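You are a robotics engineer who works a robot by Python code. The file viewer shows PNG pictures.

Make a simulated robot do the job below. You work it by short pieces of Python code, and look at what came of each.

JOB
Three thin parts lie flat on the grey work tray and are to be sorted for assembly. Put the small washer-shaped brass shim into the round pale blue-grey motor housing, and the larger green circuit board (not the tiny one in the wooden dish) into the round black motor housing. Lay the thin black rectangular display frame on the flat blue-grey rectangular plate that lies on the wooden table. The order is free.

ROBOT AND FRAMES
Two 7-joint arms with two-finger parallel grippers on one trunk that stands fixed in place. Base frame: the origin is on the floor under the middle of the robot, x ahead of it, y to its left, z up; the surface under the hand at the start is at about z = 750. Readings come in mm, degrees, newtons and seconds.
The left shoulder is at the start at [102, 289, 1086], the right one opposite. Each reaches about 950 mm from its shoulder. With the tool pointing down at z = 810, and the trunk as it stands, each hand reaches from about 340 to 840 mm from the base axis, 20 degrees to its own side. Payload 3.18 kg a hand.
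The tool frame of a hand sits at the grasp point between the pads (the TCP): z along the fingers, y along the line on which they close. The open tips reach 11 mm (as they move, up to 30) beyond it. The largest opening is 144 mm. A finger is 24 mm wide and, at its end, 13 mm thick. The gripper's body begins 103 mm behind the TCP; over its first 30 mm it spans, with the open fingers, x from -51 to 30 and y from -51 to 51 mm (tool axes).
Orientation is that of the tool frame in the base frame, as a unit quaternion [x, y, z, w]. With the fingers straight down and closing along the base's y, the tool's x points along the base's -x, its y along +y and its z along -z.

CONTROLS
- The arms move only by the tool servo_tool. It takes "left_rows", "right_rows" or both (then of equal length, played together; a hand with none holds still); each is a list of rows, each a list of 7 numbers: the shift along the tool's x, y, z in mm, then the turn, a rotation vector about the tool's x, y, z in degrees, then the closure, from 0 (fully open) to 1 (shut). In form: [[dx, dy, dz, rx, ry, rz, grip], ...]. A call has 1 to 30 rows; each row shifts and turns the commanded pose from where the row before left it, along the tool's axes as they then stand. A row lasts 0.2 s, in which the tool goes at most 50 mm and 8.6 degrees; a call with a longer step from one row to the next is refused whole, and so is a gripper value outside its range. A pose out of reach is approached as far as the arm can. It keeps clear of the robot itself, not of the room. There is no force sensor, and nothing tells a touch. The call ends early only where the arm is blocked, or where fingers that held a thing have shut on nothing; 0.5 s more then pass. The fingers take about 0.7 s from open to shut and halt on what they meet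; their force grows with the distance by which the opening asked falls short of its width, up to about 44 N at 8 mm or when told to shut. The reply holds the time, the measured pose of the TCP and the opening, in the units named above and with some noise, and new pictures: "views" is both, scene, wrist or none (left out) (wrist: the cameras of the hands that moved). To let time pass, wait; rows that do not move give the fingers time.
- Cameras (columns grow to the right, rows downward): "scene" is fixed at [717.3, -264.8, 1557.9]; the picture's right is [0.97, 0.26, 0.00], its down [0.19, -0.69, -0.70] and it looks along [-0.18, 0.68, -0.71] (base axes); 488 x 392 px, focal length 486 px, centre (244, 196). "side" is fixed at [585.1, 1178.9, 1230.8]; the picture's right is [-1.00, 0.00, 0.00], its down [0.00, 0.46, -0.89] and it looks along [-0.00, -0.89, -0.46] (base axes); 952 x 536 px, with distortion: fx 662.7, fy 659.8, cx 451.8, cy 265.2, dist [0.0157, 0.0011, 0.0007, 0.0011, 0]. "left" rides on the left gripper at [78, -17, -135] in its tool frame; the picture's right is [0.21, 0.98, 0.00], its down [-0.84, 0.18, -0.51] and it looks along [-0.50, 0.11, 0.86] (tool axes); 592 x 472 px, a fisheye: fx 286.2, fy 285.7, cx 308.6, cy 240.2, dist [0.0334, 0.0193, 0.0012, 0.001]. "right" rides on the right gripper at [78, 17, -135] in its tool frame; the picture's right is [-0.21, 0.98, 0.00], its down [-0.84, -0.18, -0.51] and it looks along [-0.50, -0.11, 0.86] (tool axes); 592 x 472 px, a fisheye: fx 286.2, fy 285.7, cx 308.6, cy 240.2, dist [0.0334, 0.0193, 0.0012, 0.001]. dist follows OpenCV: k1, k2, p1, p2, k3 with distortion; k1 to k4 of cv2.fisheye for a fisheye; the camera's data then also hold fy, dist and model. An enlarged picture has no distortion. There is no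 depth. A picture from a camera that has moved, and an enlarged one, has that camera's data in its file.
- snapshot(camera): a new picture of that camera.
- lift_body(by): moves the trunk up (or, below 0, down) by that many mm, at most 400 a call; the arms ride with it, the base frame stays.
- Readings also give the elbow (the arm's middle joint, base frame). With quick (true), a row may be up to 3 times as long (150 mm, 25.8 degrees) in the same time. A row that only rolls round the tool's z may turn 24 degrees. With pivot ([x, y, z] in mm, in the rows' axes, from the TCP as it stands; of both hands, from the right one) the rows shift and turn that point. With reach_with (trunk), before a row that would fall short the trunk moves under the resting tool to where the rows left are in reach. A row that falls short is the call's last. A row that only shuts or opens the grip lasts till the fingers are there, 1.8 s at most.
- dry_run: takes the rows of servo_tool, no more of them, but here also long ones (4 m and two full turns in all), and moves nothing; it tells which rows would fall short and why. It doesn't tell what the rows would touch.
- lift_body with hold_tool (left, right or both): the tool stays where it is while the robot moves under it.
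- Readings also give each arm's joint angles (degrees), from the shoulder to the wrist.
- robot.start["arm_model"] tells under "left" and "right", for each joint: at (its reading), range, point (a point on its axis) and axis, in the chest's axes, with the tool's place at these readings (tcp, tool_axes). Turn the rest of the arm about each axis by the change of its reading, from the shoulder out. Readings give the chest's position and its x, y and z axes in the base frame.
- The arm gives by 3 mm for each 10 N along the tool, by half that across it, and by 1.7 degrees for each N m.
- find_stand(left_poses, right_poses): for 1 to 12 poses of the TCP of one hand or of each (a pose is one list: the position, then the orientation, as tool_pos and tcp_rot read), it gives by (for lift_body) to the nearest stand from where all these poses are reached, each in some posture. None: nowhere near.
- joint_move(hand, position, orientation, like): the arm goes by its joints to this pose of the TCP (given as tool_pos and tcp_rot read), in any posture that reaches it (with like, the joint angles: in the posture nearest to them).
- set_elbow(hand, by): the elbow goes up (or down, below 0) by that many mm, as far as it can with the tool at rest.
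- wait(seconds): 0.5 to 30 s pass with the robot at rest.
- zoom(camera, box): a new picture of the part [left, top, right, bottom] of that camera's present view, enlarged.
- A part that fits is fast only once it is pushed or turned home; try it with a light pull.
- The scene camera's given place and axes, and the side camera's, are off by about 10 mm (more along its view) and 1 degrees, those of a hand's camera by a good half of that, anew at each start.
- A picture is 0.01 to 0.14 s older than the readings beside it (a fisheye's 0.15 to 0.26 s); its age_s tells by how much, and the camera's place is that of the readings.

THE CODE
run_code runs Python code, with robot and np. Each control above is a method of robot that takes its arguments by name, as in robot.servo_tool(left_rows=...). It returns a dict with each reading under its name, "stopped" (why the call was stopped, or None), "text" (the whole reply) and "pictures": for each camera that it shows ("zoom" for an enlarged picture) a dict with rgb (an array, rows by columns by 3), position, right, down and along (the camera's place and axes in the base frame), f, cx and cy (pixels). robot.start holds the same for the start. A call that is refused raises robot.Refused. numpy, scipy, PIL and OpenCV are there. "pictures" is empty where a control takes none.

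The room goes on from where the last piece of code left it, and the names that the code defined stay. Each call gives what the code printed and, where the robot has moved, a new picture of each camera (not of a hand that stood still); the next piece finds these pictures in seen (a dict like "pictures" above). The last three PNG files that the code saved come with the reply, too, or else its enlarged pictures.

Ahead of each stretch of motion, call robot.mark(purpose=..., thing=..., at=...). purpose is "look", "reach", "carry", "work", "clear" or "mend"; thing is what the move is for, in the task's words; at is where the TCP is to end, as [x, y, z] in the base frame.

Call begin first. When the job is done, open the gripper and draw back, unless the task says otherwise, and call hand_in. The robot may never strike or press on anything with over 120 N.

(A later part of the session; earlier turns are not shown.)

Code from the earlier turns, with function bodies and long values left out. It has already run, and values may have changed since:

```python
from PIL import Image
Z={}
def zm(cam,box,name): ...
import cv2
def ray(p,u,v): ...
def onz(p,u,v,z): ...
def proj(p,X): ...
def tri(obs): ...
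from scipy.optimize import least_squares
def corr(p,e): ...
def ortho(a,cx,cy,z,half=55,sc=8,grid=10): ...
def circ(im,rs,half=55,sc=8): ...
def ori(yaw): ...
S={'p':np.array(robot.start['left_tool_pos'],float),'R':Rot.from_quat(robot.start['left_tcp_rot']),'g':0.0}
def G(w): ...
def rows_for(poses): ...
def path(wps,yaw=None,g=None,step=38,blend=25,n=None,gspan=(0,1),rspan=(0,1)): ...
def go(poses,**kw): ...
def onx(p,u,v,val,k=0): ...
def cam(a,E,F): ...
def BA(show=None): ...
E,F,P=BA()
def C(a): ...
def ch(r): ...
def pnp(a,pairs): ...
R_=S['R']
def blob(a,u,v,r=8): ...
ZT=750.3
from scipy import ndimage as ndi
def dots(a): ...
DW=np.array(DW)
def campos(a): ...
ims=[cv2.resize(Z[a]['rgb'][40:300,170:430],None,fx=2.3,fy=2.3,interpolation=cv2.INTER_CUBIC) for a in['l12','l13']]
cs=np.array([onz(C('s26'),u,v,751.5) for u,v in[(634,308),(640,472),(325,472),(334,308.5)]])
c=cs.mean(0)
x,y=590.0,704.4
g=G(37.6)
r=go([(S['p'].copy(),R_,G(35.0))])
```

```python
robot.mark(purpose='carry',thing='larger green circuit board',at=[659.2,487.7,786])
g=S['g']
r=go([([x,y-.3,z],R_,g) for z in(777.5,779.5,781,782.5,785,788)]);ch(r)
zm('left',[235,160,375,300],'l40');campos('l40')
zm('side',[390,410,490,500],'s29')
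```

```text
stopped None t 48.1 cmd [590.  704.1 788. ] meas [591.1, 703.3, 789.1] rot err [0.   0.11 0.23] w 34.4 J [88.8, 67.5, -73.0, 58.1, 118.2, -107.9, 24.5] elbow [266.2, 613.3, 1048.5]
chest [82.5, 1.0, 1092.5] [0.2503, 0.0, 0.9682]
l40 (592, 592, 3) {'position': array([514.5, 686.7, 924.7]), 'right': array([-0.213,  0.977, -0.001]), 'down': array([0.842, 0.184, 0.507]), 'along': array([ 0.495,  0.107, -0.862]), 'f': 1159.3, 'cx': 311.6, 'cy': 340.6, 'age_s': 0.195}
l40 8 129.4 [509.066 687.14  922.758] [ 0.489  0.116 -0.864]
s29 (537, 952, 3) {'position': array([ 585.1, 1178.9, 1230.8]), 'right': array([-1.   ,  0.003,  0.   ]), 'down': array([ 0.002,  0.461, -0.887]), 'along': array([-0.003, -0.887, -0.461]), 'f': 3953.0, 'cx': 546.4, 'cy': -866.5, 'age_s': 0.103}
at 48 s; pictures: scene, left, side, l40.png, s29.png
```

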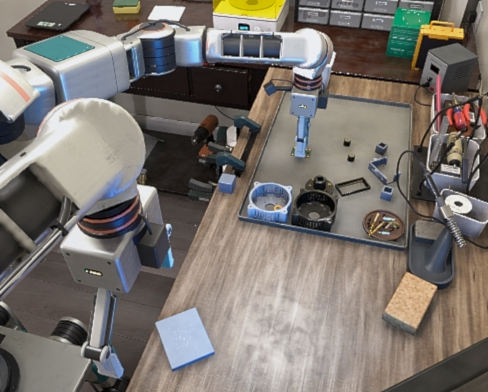

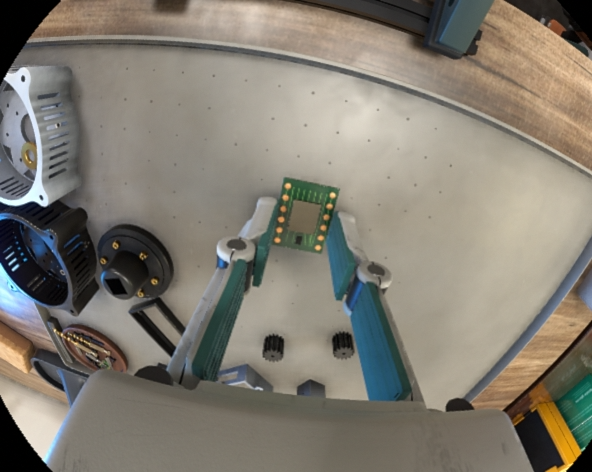

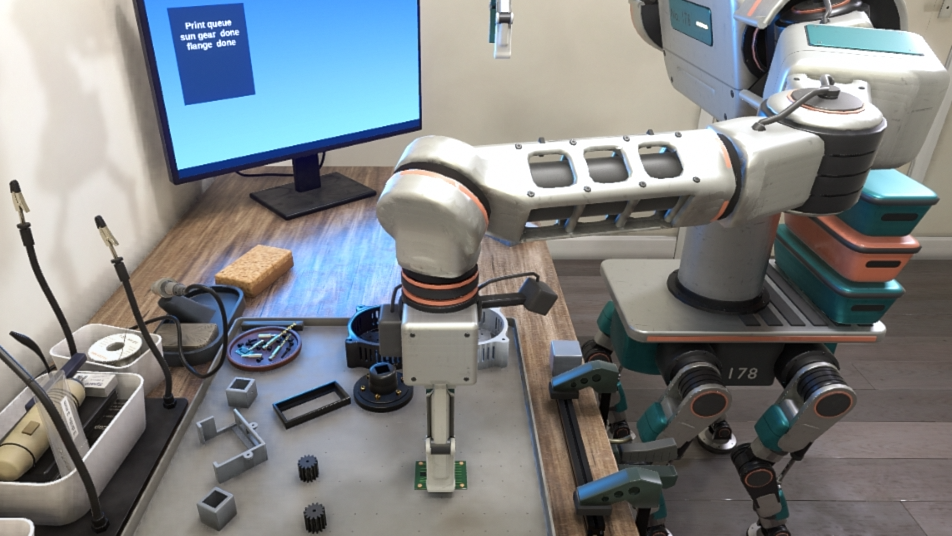

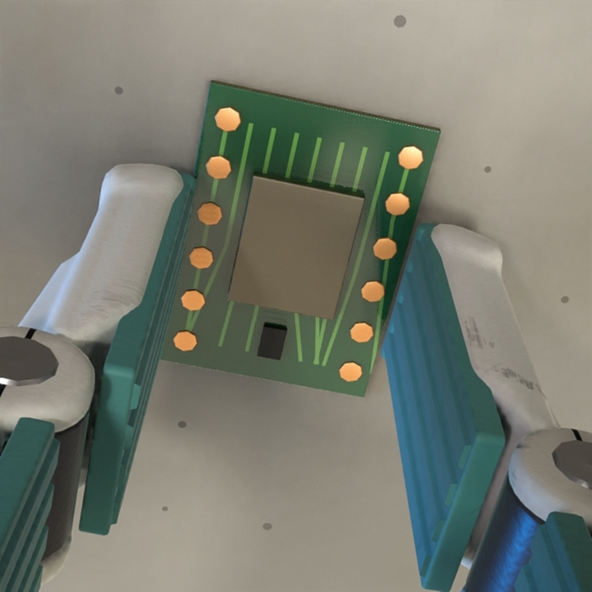

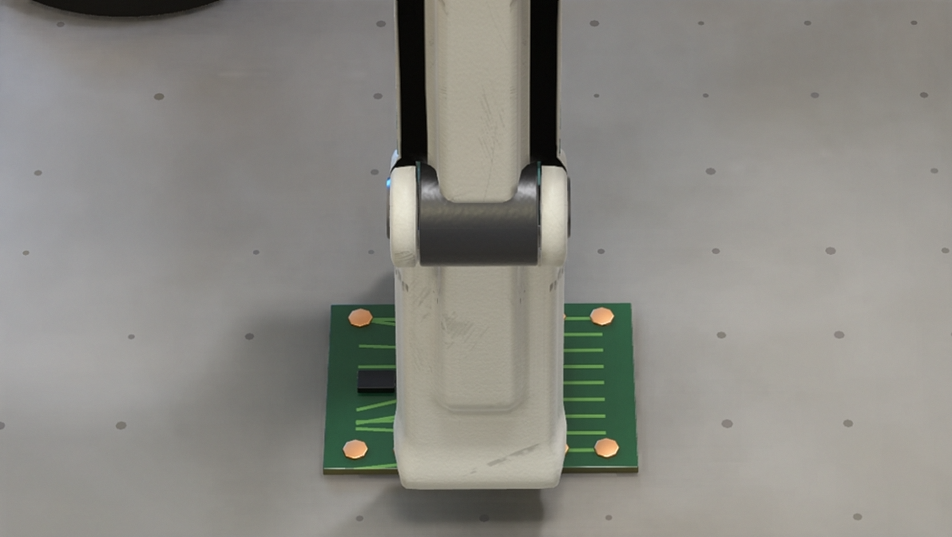

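```python
cs=np.array([onz(C('s2'),u,v,753.5) for u,v in[(374,367.5),(496,367.5),(497,440),(372,440)]]);print(cs,cs.mean(0))
q=campos('l40');cs=np.array([onz(q,u,v,753.5) for u,v in[(254,178),(363,198),(334,319),(229,299)]]);print(cs,cs.mean(0))
cs=np.array([onz(C('s29'),u,v,751.6) for u,v in[(631,303.5),(638,467),(323.5,468.5),(331,305.5)]]);print(cs.mean(0))
x,y=589.0,704.3
robot.mark(purpose='mend',thing='larger green circuit board',at=[x,y,778.8])
g=G(22)
r=go([([x,y,788],R_,G(26)),([x,y,787.5],R_,g),([x,y,786.5],R_,g),([x,y,784],R_,g),([x,y,781],R_,g),([x,y,778.8],R_,g)]);ch(r)
zm('left',[235,160,375,300],'l41');campos('l41')
zm('side',[370,355,520,505],'s30')
```

```text
[[600.089 690.779 753.5  ]
 [577.593 690.836 753.5  ]
 [577.586 708.753 753.5  ]
 [600.076 708.693 753.5  ]] [588.836 699.765 753.5  ]
l40 8 129.4 [509.066 687.14  922.758] [ 0.489  0.116 -0.864]
[[578.216 694.618 753.5  ]
 [577.758 712.047 753.5  ]
 [600.005 712.629 753.5  ]
 [600.115 694.805 753.5  ]] [589.023 703.525 753.5  ]
[590.256 703.514 751.6  ]
stopped None t 49.7 cmd [589.  704.3 778.8] meas [588.6, 703.0, 783.1] rot err [0.   0.   0.23] w 21.7 J [87.8, 67.5, -72.9, 58.0, 117.7, -106.7, 23.8] elbow [266.0, 613.7, 1046.8]
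chest [82.2, -1.3, 1092.8] [0.2489, -0.0006, 0.9685]
l41 (592, 592, 3) {'position': array([512.8, 686.4, 918.6]), 'right': array([-0.213,  0.977,  0.001]), 'down': array([0.841, 0.183, 0.51 ]), 'along': array([ 0.498,  0.109, -0.86 ]), 'f': 1159.3, 'cx': 311.6, 'cy': 340.6, 'age_s': 0.194}
l41 6 2.6 [507.618 687.363 916.772] [ 0.492  0.116 -0.863]
s30 (537, 952, 3) {'position': array([ 585.1, 1178.9, 1230.8]), 'right': array([-1.   ,  0.003,  0.   ]), 'down': array([ 0.002,  0.461, -0.887]), 'along': array([-0.003, -0.887, -0.461]), 'f': 2370.1, 'cx': 500.4, 'cy': -322.4, 'age_s': 0.102}
at 50 s; pictures: scene, left, side, l41.png, s30.png
```

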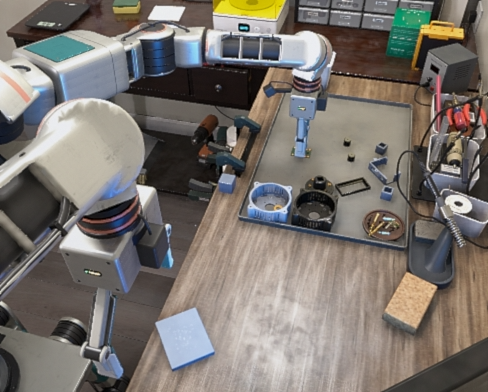

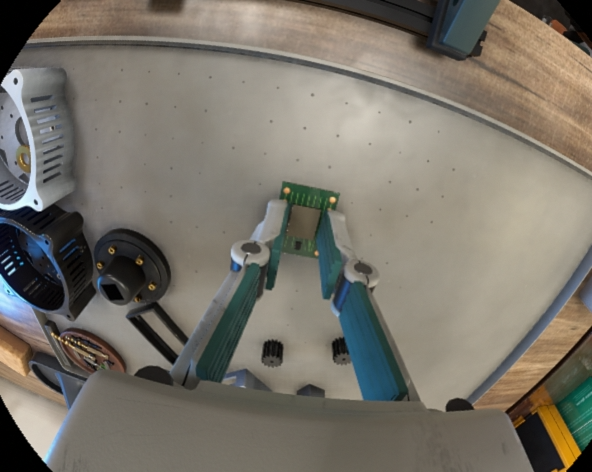

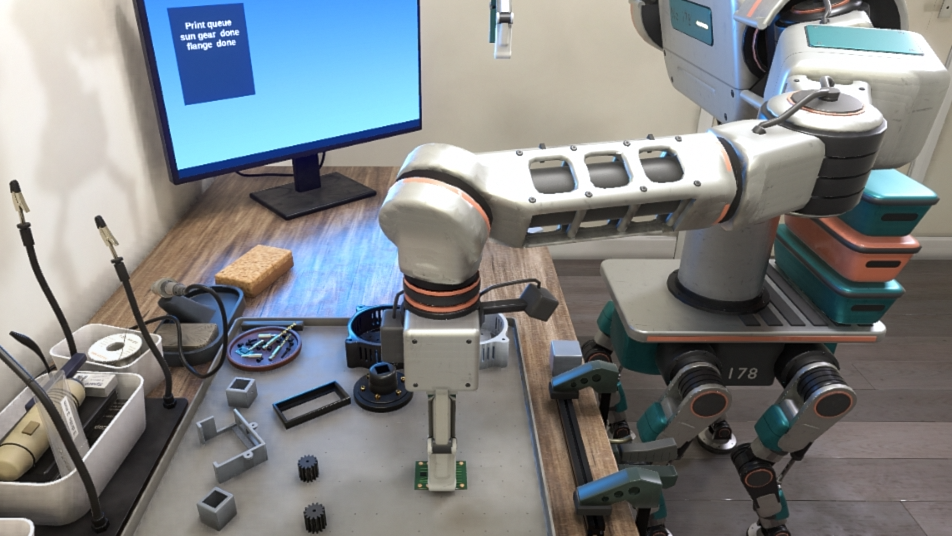

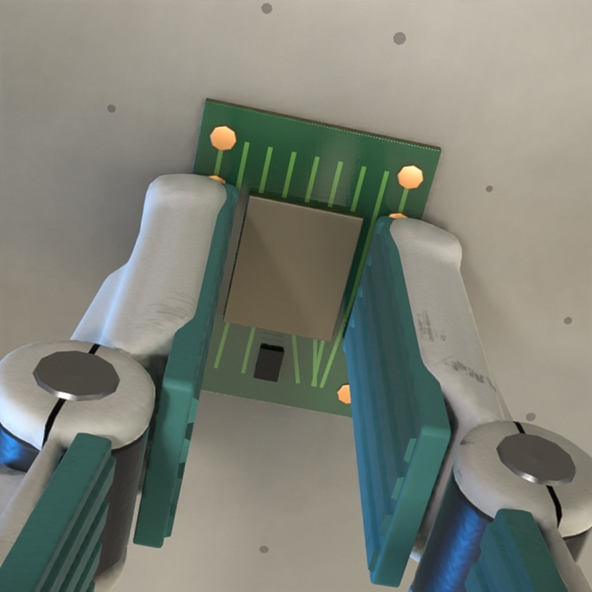

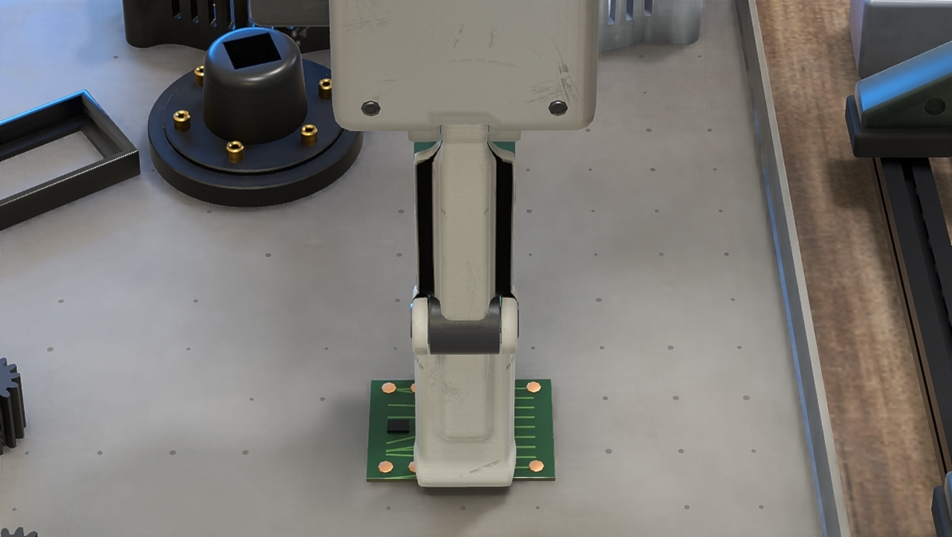

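```python
robot.mark(purpose='reach',thing='larger green circuit board',at=[x,y,778.8])
r=go([(S['p'].copy(),R_,G(16.5))]);ch(r)
zm('left',[235,160,375,300],'l42');campos('l42')
zm('side',[370,355,520,505],'s31')
zm('left',[272,190,337,255],'l43')
```

```text
stopped None t 50.2 cmd [589.  704.3 778.8] meas [589.4, 703.4, 783.2] rot err [ 0.11 -0.23  0.11] w 15.8 J [87.8, 67.6, -72.8, 58.3, 117.5, -106.6, 24.0] elbow [264.5, 609.5, 1049.1]
chest [82.1, -1.4, 1092.7] [0.2492, -0.0007, 0.9685]
l42 (592, 592, 3) {'position': array([512.8, 685.7, 918.3]), 'right': array([-0.213,  0.977,  0.003]), 'down': array([0.84 , 0.182, 0.511]), 'along': array([ 0.498,  0.112, -0.86 ]), 'f': 1159.3, 'cx': 311.6, 'cy': 340.6, 'age_s': 0.177}
l42 7 2.8 [507.425 687.    916.882] [ 0.493  0.118 -0.862]
s31 (537, 952, 3) {'position': array([ 585.1, 1178.9, 1230.8]), 'right': array([-1.   ,  0.003,  0.   ]), 'down': array([ 0.002,  0.461, -0.887]), 'along': array([-0.003, -0.887, -0.461]), 'f': 2370.1, 'cx': 500.4, 'cy': -322.4, 'age_s': 0.118}
l43 (592, 592, 3) {'position': array([512.8, 685.7, 918.3]), 'right': array([-0.213,  0.977,  0.003]), 'down': array([0.84 , 0.182, 0.511]), 'along': array([ 0.498,  0.112, -0.86 ]), 'f': 2208.4, 'cx': 327.9, 'cy': 434.9, 'age_s': 0.177}
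at 50 s; pictures: scene, left, side, l42.png, s31.png, l43.png
```

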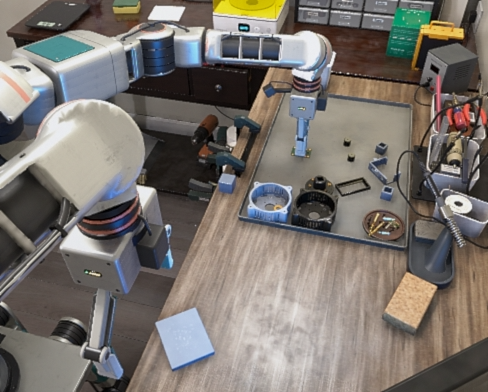

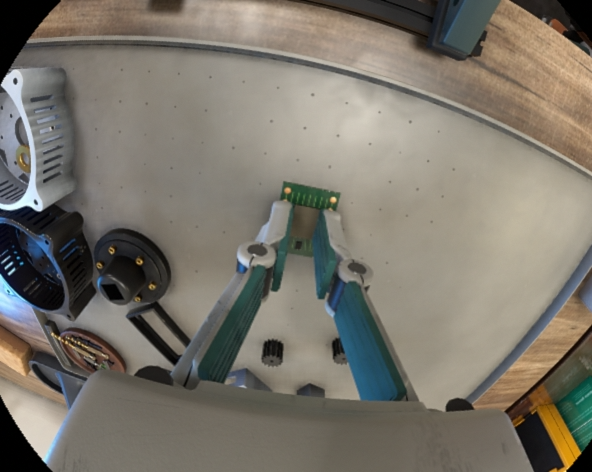

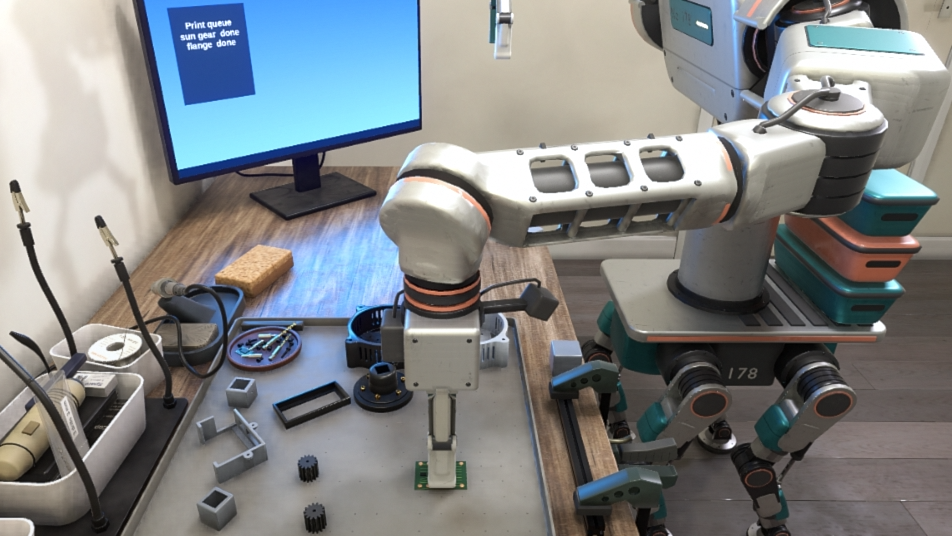

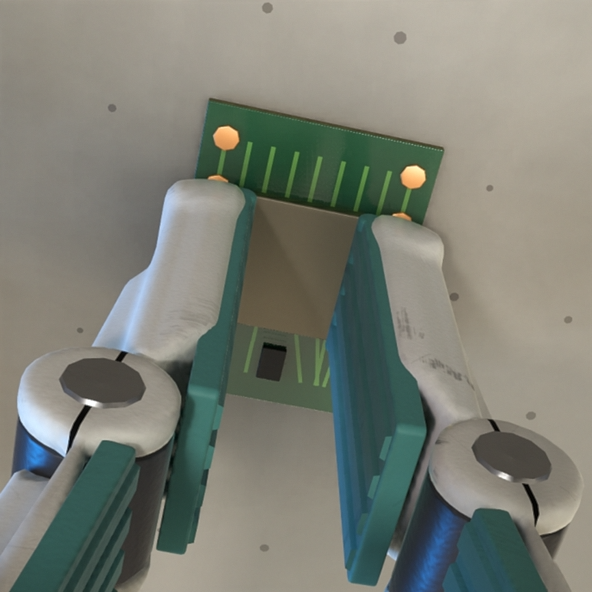

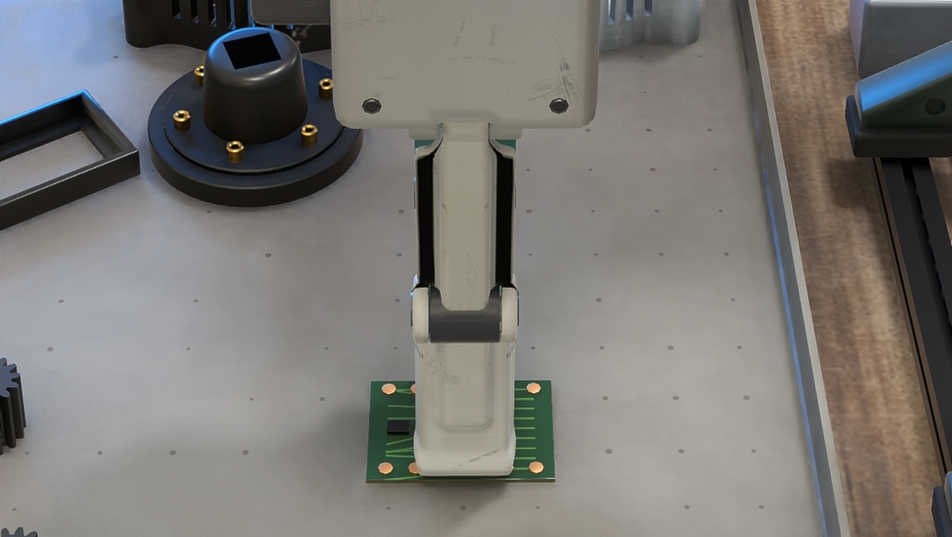

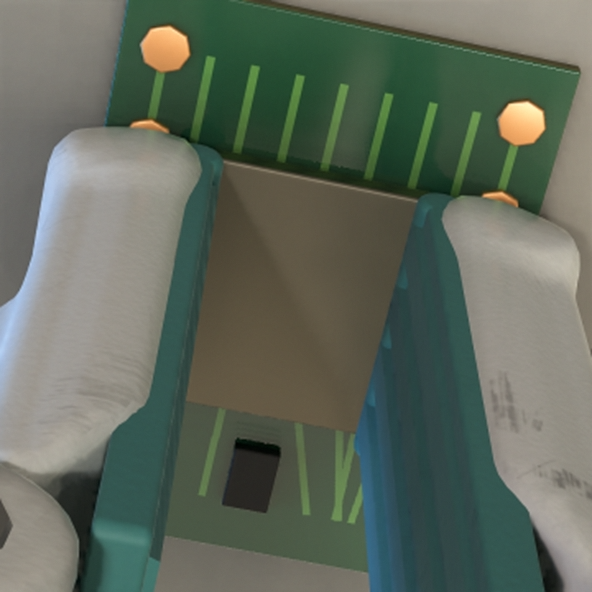

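```python
robot.mark(purpose='carry',thing='larger green circuit board',at=[659.2,487.7,786])
g=S['g']
r=go([([x,y-.3,z],R_,g) for z in(781,783,785.5,789)]);ch(r)
zm('left',[235,160,375,300],'l44');campos('l44')
zm('side',[390,410,490,500],'s32')
zm('left',[272,190,337,255],'l45')
```

```text
stopped None t 51.4 cmd [589. 704. 789.] meas [589.2, 703.7, 789.7] rot err [ 0.   -0.11  0.11] w 15.8 J [88.5, 67.8, -72.7, 58.6, 118.0, -107.8, 24.6] elbow [263.6, 614.7, 1050.5]
chest [82.5, 0.2, 1091.3] [0.2504, 0.0, 0.9681]
l44 (592, 592, 3) {'position': array([512.3, 687.4, 923.3]), 'right': array([-0.213,  0.977, -0.002]), 'down': array([0.84 , 0.184, 0.51 ]), 'along': array([ 0.499,  0.108, -0.86 ]), 'f': 1159.3, 'cx': 311.6, 'cy': 340.6, 'age_s': 0.193}
l44 9 86.8 [507.477 687.384 921.138] [ 0.493  0.115 -0.862]
s32 (537, 952, 3) {'position': array([ 585.1, 1178.9, 1230.8]), 'right': array([-1.   ,  0.003,  0.   ]), 'down': array([ 0.002,  0.461, -0.887]), 'along': array([-0.003, -0.887, -0.461]), 'f': 3953.0, 'cx': 546.4, 'cy': -866.5, 'age_s': 0.101}
l45 (592, 592, 3) {'position': array([512.3, 687.4, 923.3]), 'right': array([-0.213,  0.977, -0.002]), 'down': array([0.84 , 0.184, 0.51 ]), 'along': array([ 0.499,  0.108, -0.86 ]), 'f': 2208.4, 'cx': 327.9, 'cy': 434.9, 'age_s': 0.193}
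at 51 s; pictures: scene, left, side, l44.png, s32.png, l45.png
```

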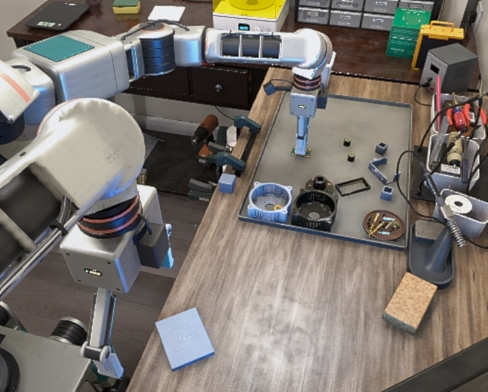

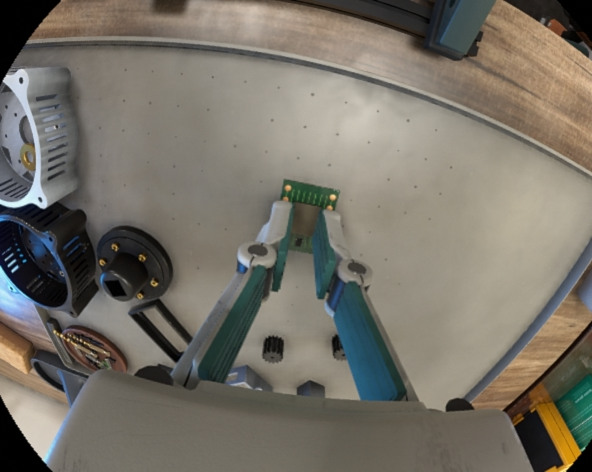

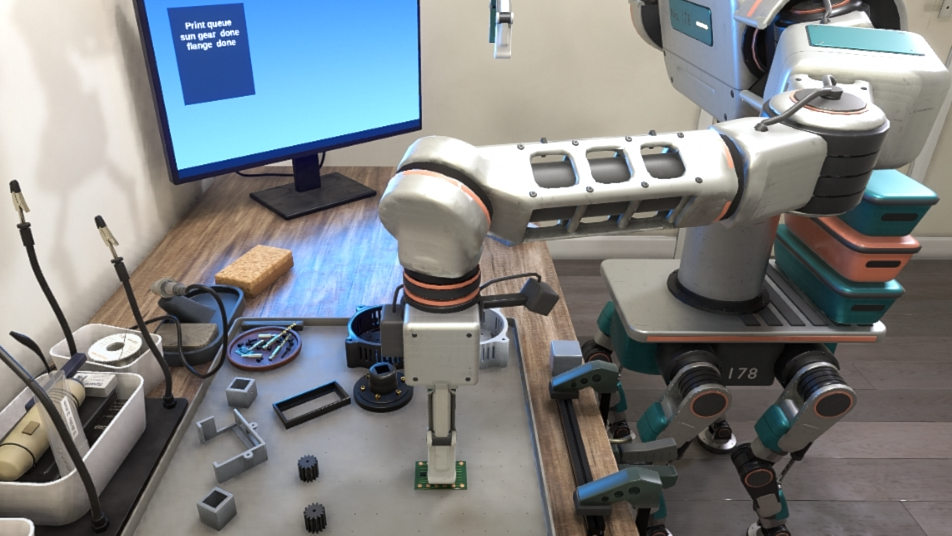

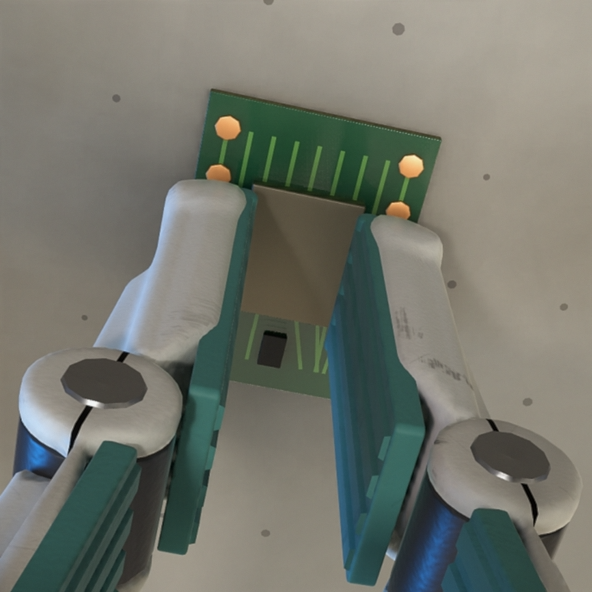

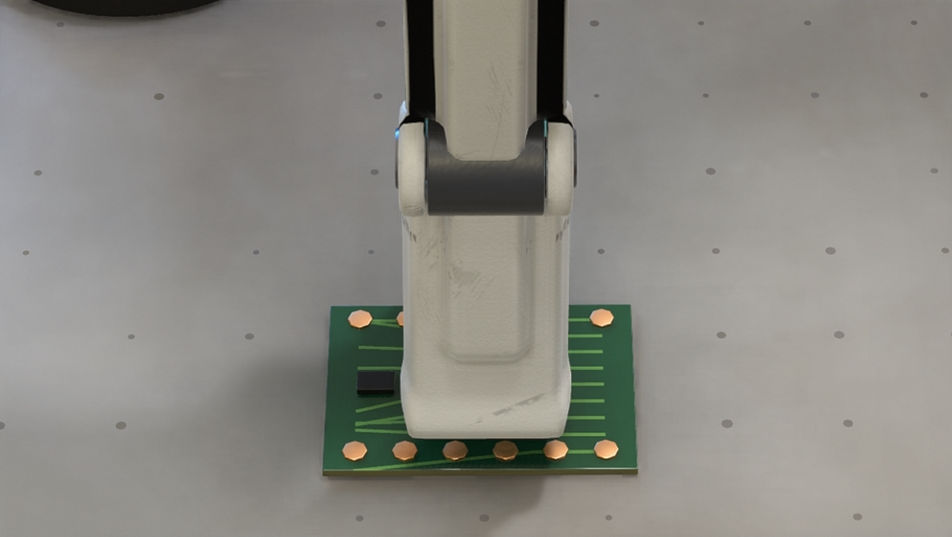

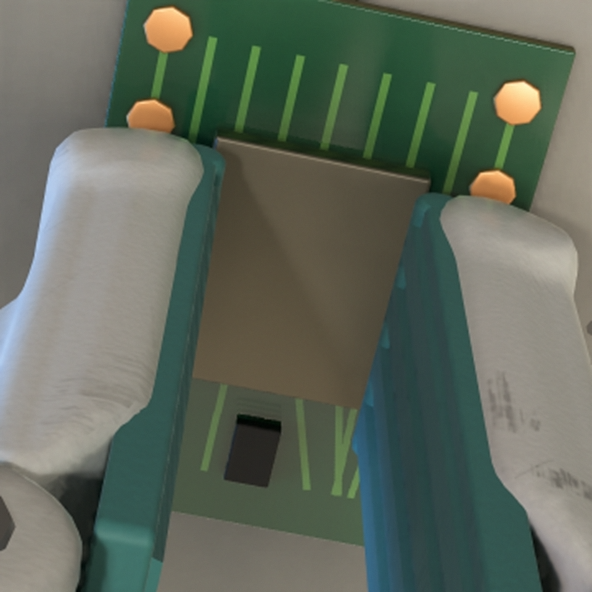

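```python
def openpx(a):
    ref=Z['l40']['rgb'];out=[]
    for (u,v) in[(490,440),(100,510)]:
        T=ref[v-25:v+25,u-22:u+22];sub=Z[a]['rgb'][v-45:v+45,max(0,u-80):u+80]
        M=cv2.resize(cv2.matchTemplate(sub,T,cv2.TM_CCOEFF_NORMED),None,fx=9,fy=9,interpolation=cv2.INTER_CUBIC);l=cv2.minMaxLoc(M)[3]
        out.append((l[0]-4)/9+22+max(0,u-80)-u)
    return 34.4+(out[0]-out[1])/8.5
for a,w in[('l27',43),('l33',41.6),('l37',37.7),('l29',35.7),('l38',35.2),('l34',35),('l40',34.4),('l35',34.2),('l31',32.7),('l32',32.6)]:print(a,w,round(openpx(a),2))
cs=np.array([onz(C('s32'),u,v,751.6) for u,v in[(630.5,305),(637.5,468.5),(323,470),(331,306.5)]]);print(cs.mean(0))
x,y=590.0,704.5
robot.mark(purpose='mend',thing='larger green circuit board',at=[x,y,777])
g=G(39)
r=go([([x,y,788.5],R_,g),([x,y,787.5],R_,g),([x,y,786.5],R_,g),([x,y,784],R_,g),([x,y,780],R_,g),([x,y,777],R_,g)]);ch(r)
zm('left',[235,160,375,300],'l46');campos('l46');print(openpx('l46'))
```

```text
l27 43 42.36
l33 41.6 41.35
l37 37.7 37.34
l29 35.7 35.46
l38 35.2 35.05
l34 35 34.65
l40 34.4 34.4
l35 34.2 34.47
l31 32.7 32.82
l32 32.6 32.48
[590.315 703.815 751.6  ]
stopped None t 52.8 cmd [590.  704.5 777. ] meas [589.0, 704.5, 783.6] rot err [ 0.11 -0.11  0.11] w 38.3 J [87.5, 67.3, -72.5, 57.7, 117.5, -106.7, 23.5] elbow [264.7, 608.6, 1046.6]
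chest [80.4, -1.3, 1092.9] [0.2485, -0.0007, 0.9686]
l46 (592, 592, 3) {'position': array([513.1, 687.6, 917.8]), 'right': array([-0.21 ,  0.978,  0.002]), 'down': array([0.842, 0.18 , 0.509]), 'along': array([ 0.497,  0.109, -0.861]), 'f': 1159.3, 'cx': 311.6, 'cy': 340.6, 'age_s': 0.175}
l46 7 1.7 [507.659 688.367 916.3  ] [ 0.492  0.116 -0.863]
38.295424836601306
at 53 s; pictures: scene, left, side, l46.png
```

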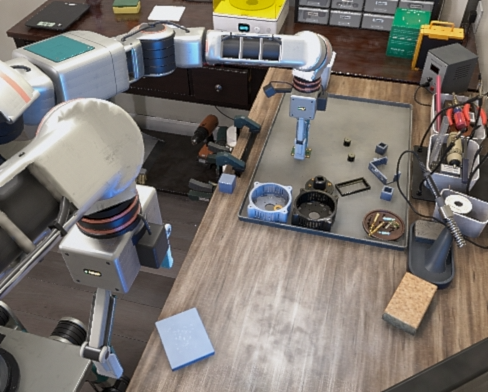

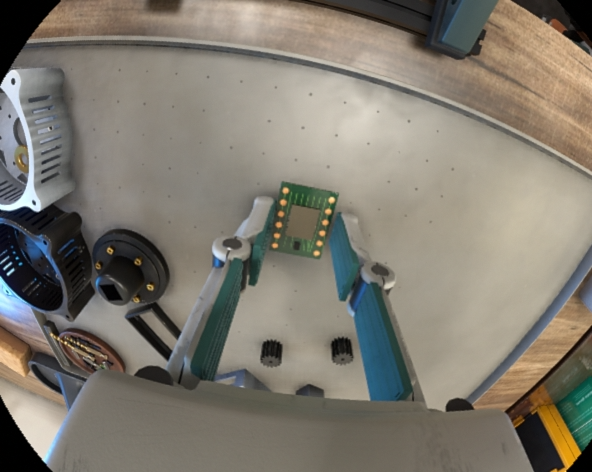

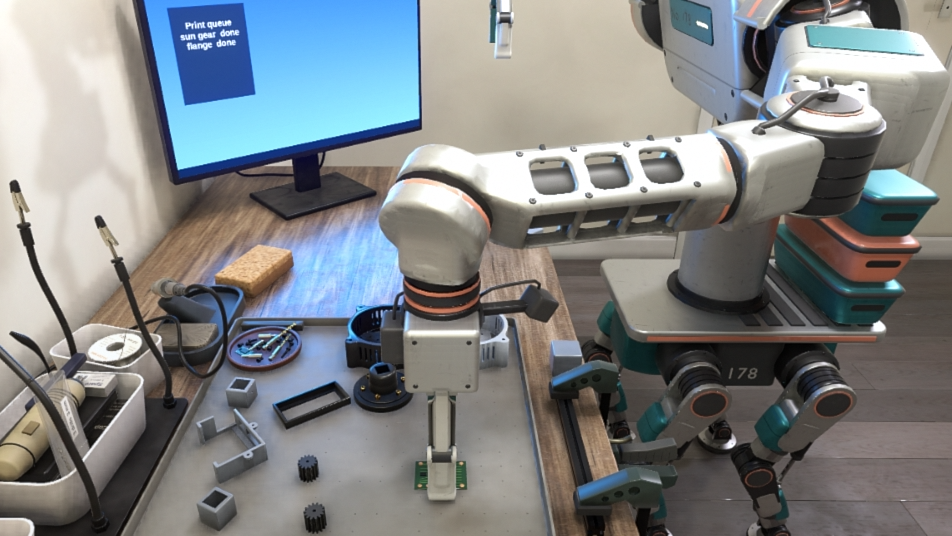

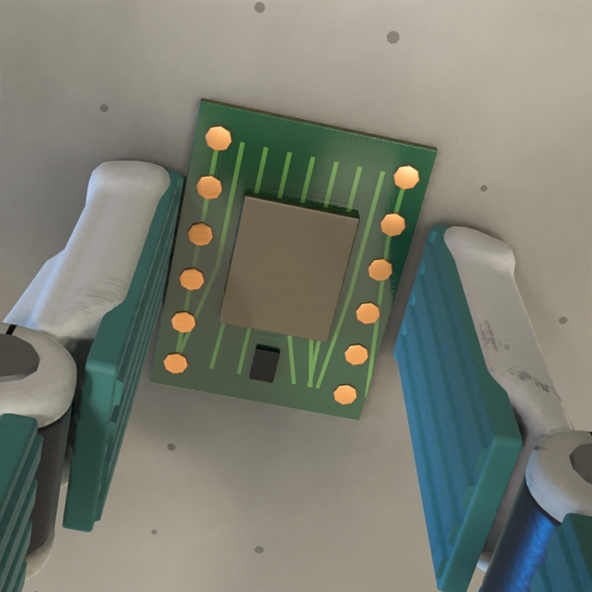

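```python
robot.mark(purpose='reach',thing='larger green circuit board',at=[x,y,777])
r=go([(S['p'].copy(),R_,G(35.9))]);ch(r)
zm('left',[235,160,375,300],'l47');campos('l47');w=openpx('l47');print(w)
if 35.0<w<36.4:
    robot.mark(purpose='carry',thing='larger green circuit board',at=[659.2,487.7,786])
    g=S['g']
    r=go([([x,y,z],R_,g) for z in(779.5,781.5,783.5,786,789)]);ch(r)
    zm('left',[235,160,375,300],'l48');campos('l48');print(openpx('l48'))
    zm('side',[390,410,490,500],'s33')
```

```text
stopped None t 53.4 cmd [590.  704.5 777. ] meas [589.7, 702.9, 782.7] rot err [ 0.   -0.11  0.  ] w 35.6 J [87.6, 67.2, -72.5, 57.6, 117.6, -106.8, 23.6] elbow [266.2, 612.2, 1047.3]
chest [80.6, -1.4, 1092.6] [0.2493, -0.0008, 0.9684]
l47 (592, 592, 3) {'position': array([513.7, 687.6, 918.5]), 'right': array([-0.211,  0.978,  0.001]), 'down': array([0.842, 0.181, 0.509]), 'along': array([ 0.497,  0.108, -0.861]), 'f': 1159.3, 'cx': 311.6, 'cy': 340.6, 'age_s': 0.175}
l47 8 81.5 [508.096 687.827 916.217] [ 0.492  0.115 -0.863]
35.56339869281046
stopped None t 54.8 cmd [590.  704.5 789. ] meas [590.3, 703.9, 790.6] rot err [ 0.11 -0.11  0.  ] w 35.6 J [88.4, 67.5, -72.3, 58.1, 117.8, -108.0, 24.4] elbow [266.7, 612.9, 1047.9]
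chest [82.5, 0.7, 1092.4] [0.2503, 0.0, 0.9682]
l48 (592, 592, 3) {'position': array([514.6, 686.6, 923.5]), 'right': array([-0.211,  0.977,  0.   ]), 'down': array([0.84 , 0.182, 0.511]), 'along': array([ 0.499,  0.108, -0.86 ]), 'f': 1159.3, 'cx': 311.6, 'cy': 340.6, 'age_s': 0.191}
l48 9 171.2 [508.857 687.637 921.335] [ 0.493  0.118 -0.862]
35.43267973856209
s33 (537, 952, 3) {'position': array([ 585.1, 1178.9, 1230.8]), 'right': array([-1.   ,  0.003,  0.   ]), 'down': array([ 0.002,  0.461, -0.887]), 'along': array([-0.003, -0.887, -0.461]), 'f': 3953.0, 'cx': 546.4, 'cy': -866.5, 'age_s': 0.099}
at 55 s; pictures: scene, left, side, l47.png, l48.png, s33.png
```

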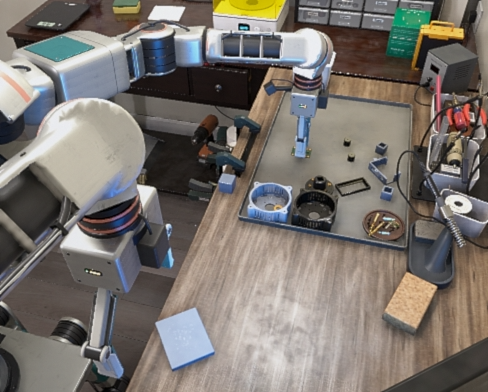

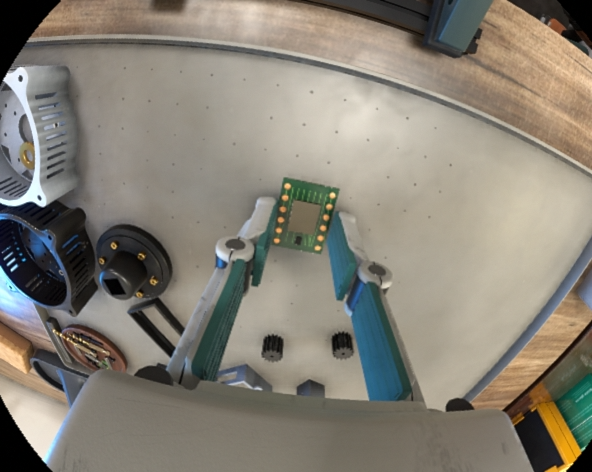

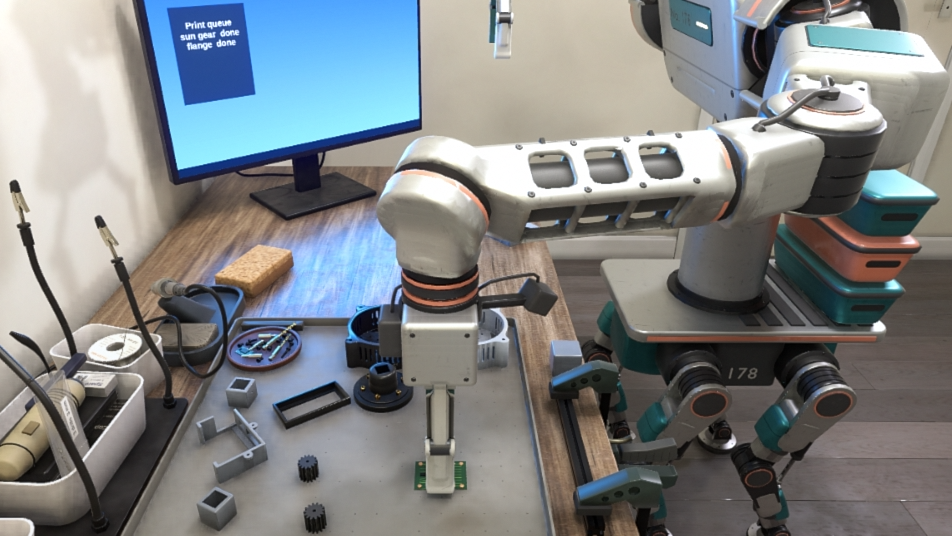

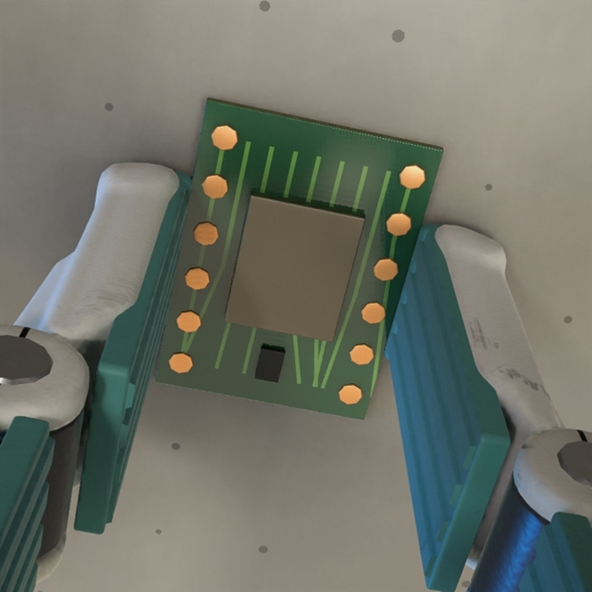

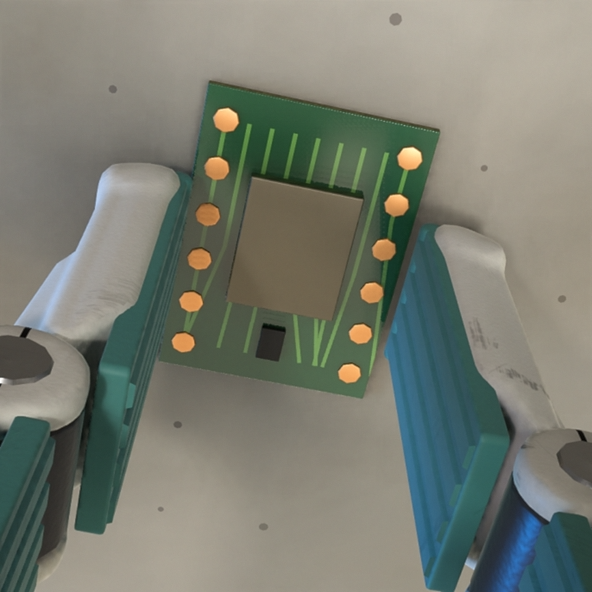

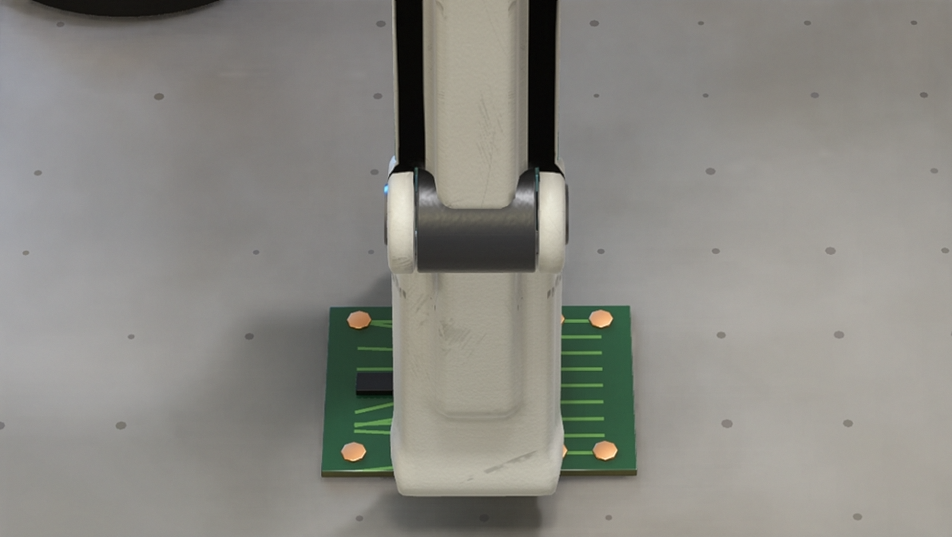

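```python
DW=np.array([X for X in DW])
def campos(a):
    p=corr(corr(Z[a],E[2]),np.array([1.4,0,-.4,-.04,.16,-.1]));prs=[]
    for uv in dots(a):
        d=np.linalg.norm(DW-onz(p,*uv,ZT),axis=1)
        if d.min()<5:prs.append((DW[d.argmin()],uv))
    for it in range(2):
        s=least_squares(lambda e:np.r_[np.concatenate([(proj(corr(p,e),X)-uv)/.4 for X,uv in prs]),e/np.repeat([3,.1],3)],np.zeros(6),loss='soft_l1')
        q=corr(p,s.x);prs=[(X,uv) for X,uv in prs if np.linalg.norm(proj(q,X)-uv)<2]
    tip=q['position']+np.array([q['right'],q['down'],q['along']]).T@TIPC if 'TIPC' in globals() else None
    print(a,len(prs),round(s.cost,1),'tip mid',tip);return q
q=campos('l27');TIPC=np.array([q['right'],q['down'],q['along']])@(np.array([590.2,704.1,ZT])-q['position'])
for a in['l9','l13','l18','l21','l22','l23','l26','l27','l28','l30','l31','l33','l34','l37','l38','l41','l42','l46','l47']:campos(a)
x,y=590.2,704.6
robot.mark(purpose='mend',thing='larger green circuit board',at=[x,y,781])
g=G(38)
r=go([([x,y,787.5],R_,g),([x,y,785],R_,g),([x,y,781.5],R_,g),([x,y,778],R_,g)]);ch(r)
g=G(34.9)
r=go([([x,y,777],R_,g),([x,y,775],R_,g),([x,y,772.5],R_,g),([x,y,770],R_,g),([x,y,768.5],R_,g),([x,y,768.5],R_,g)]);ch(r)
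zm('left',[235,160,375,300],'l49');campos('l49');print(openpx('l49'))
zm('side',[370,355,520,505],'s34')
```

```text
l27 8 4.4 tip mid None
l9 8 3.0 tip mid [564.9   619.525 750.147]
l13 3 1.3 tip mid [615.612 647.389 749.482]
l18 6 1.1 tip mid [590.461 699.295 751.168]
l21 9 4.8 tip mid [590.413 700.139 750.884]
l22 8 3.0 tip mid [591.162 704.439 750.274]
l23 6 1.7 tip mid [591.228 704.383 750.813]
l26 6 1.9 tip mid [591.28  704.504 750.911]
l27 8 4.4 tip mid [590.2 704.1 750.3]
l28 6 1.9 tip mid [590.527 703.861 750.912]
l30 8 3.3 tip mid [589.837 703.703 750.352]
l31 7 5.0 tip mid [590.223 703.226 751.068]
l33 7 2.1 tip mid [590.39  704.476 750.319]
l34 6 1.8 tip mid [590.324 704.631 750.408]
l37 7 2.6 tip mid [589.883 703.927 750.225]
l38 7 2.6 tip mid [589.962 703.593 750.308]
l41 6 2.6 tip mid [589.142 703.723 750.779]
l42 7 2.8 tip mid [589.175 703.645 751.028]
l46 7 1.7 tip mid [589.193 704.724 750.311]
l47 7 2.1 tip mid [589.571 704.03  750.204]
stopped None t 55.8 cmd [590.2 704.6 778. ] meas [589.7, 703.7, 782.7] rot err [ 0.11 -0.46  0.11] w 38.6 J [87.4, 67.4, -72.2, 58.0, 117.3, -106.5, 23.7] elbow [265.4, 613.0, 1046.1]
chest [82.4, -1.3, 1091.5] [0.2491, -0.0004, 0.9685]
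stopped None t 57.0 cmd [590.2 704.6 768.5] meas [589.7, 703.6, 782.5] rot err [ 0.   -0.46  0.11] w 35.1 J [87.1, 67.0, -72.0, 57.1, 117.2, -106.4, 23.1] elbow [266.8, 610.7, 1045.9]
chest [80.6, -2.7, 1091.5] [0.2476, -0.0019, 0.9688]
l49 (592, 592, 3) {'position': array([513.9, 687.4, 915.5]), 'right': array([-0.212,  0.977, -0.001]), 'down': array([0.839, 0.182, 0.513]), 'along': array([ 0.501,  0.108, -0.858]), 'f': 1159.3, 'cx': 311.6, 'cy': 340.6, 'age_s': 0.173}
l49 7 6.1 tip mid [590.412 704.064 750.135]
34.831372549019605
s34 (537, 952, 3) {'position': array([ 585.1, 1178.9, 1230.8]), 'right': array([-1.   ,  0.003,  0.   ]), 'down': array([ 0.002,  0.461, -0.887]), 'along': array([-0.003, -0.887, -0.461]), 'f': 2370.1, 'cx': 500.4, 'cy': -322.4, 'age_s': 0.115}
at 57 s; pictures: scene, left, side, l49.png, s34.png
```

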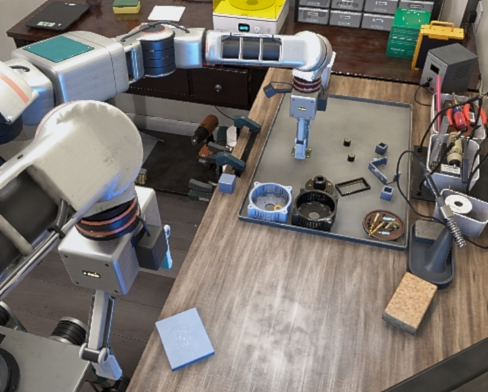

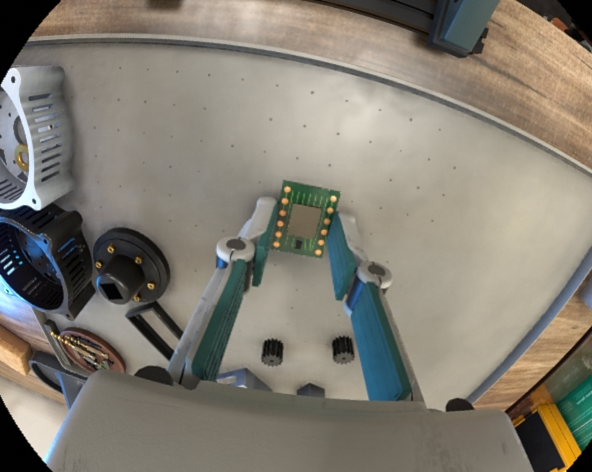

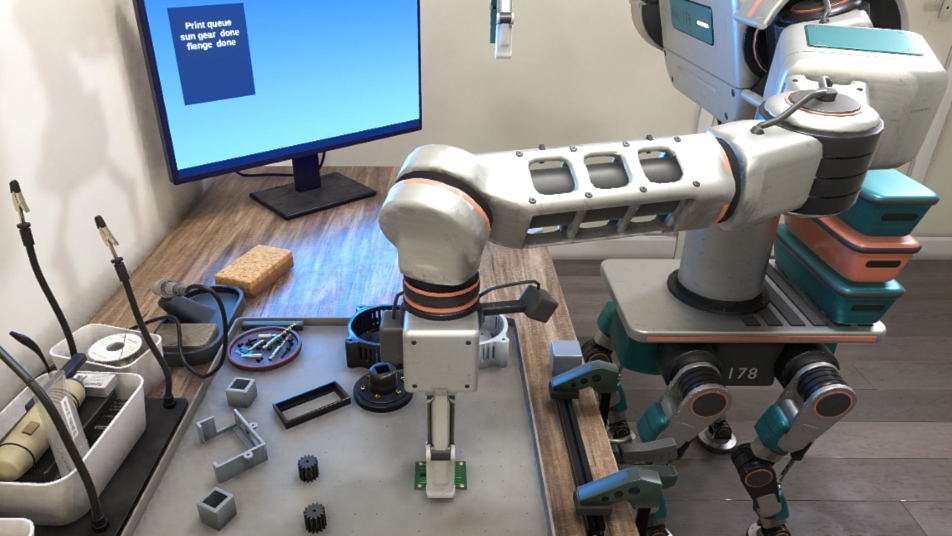

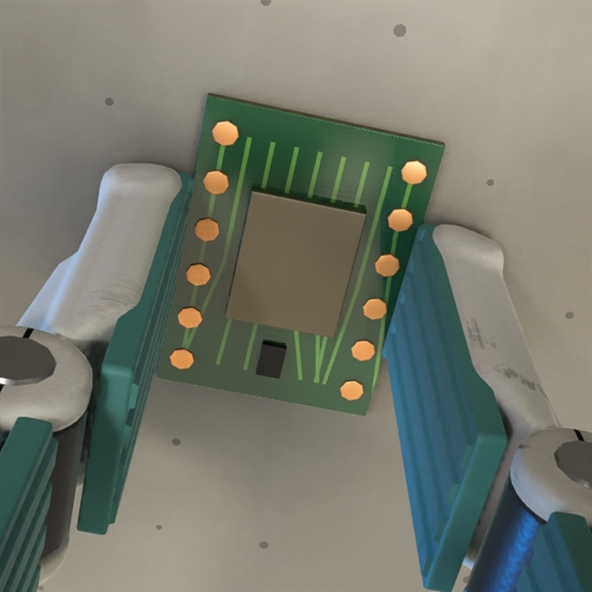

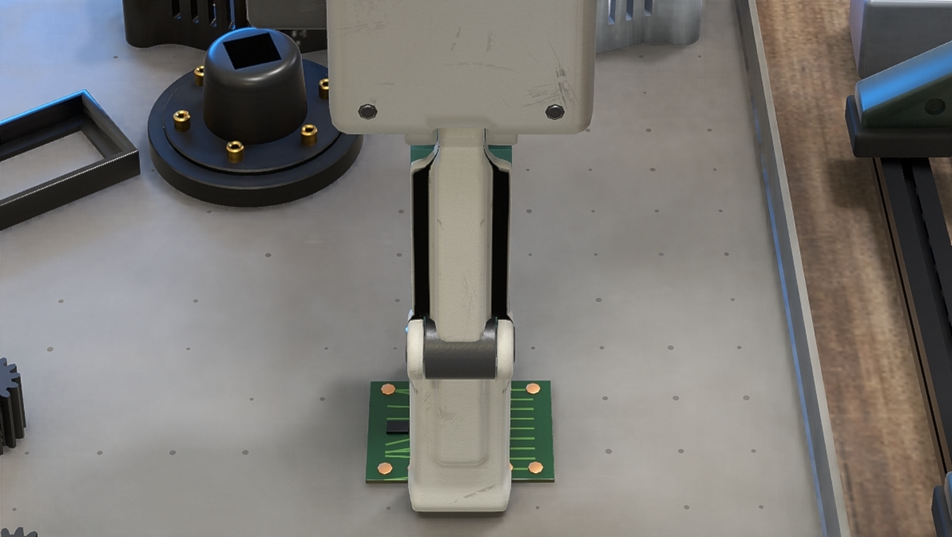

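```python
robot.mark(purpose='carry',thing='larger green circuit board',at=[659.2,487.7,786])
g=S['g']
r=go([([x,y-.3,z],R_,g) for z in(773,777.5,781,784,787,789)],views='both');ch(r)
Image.fromarray(cv2.resize(r['pictures']['left']['rgb'][160:300,235:375],None,fx=4,fy=4,interpolation=cv2.INTER_CUBIC)).save('early.png')
zm('left',[235,160,375,300],'l50');campos('l50');print(openpx('l50'))
zm('side',[390,410,490,500],'s35')
```

```text
stopped None t 59.4 cmd [590.2 704.3 789. ] meas [589.4, 704.6, 787.9] rot err [ 0.11 -0.34  0.23] w 34.5 J [87.8, 67.7, -71.7, 58.4, 117.7, -107.8, 24.4] elbow [264.0, 615.7, 1049.2]
chest [82.3, -0.5, 1091.2] [0.2503, 0.0, 0.9682]
l50 (592, 592, 3) {'position': array([512.1, 687.2, 923.4]), 'right': array([-0.211,  0.977, -0.004]), 'down': array([0.839, 0.183, 0.512]), 'along': array([ 0.502,  0.105, -0.859]), 'f': 1159.3, 'cx': 311.6, 'cy': 340.6, 'age_s': 0.189}
l50 6 2.3 tip mid [589.829 704.548 757.294]
34.34771241830065
s35 (537, 952, 3) {'position': array([ 585.1, 1178.9, 1230.8]), 'right': array([-1.   ,  0.003,  0.   ]), 'down': array([ 0.002,  0.461, -0.887]), 'along': array([-0.003, -0.887, -0.461]), 'f': 3953.0, 'cx': 546.4, 'cy': -866.5, 'age_s': 0.13}
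at 59 s; pictures: scene, left, side, early.png, l50.png, s35.png
```

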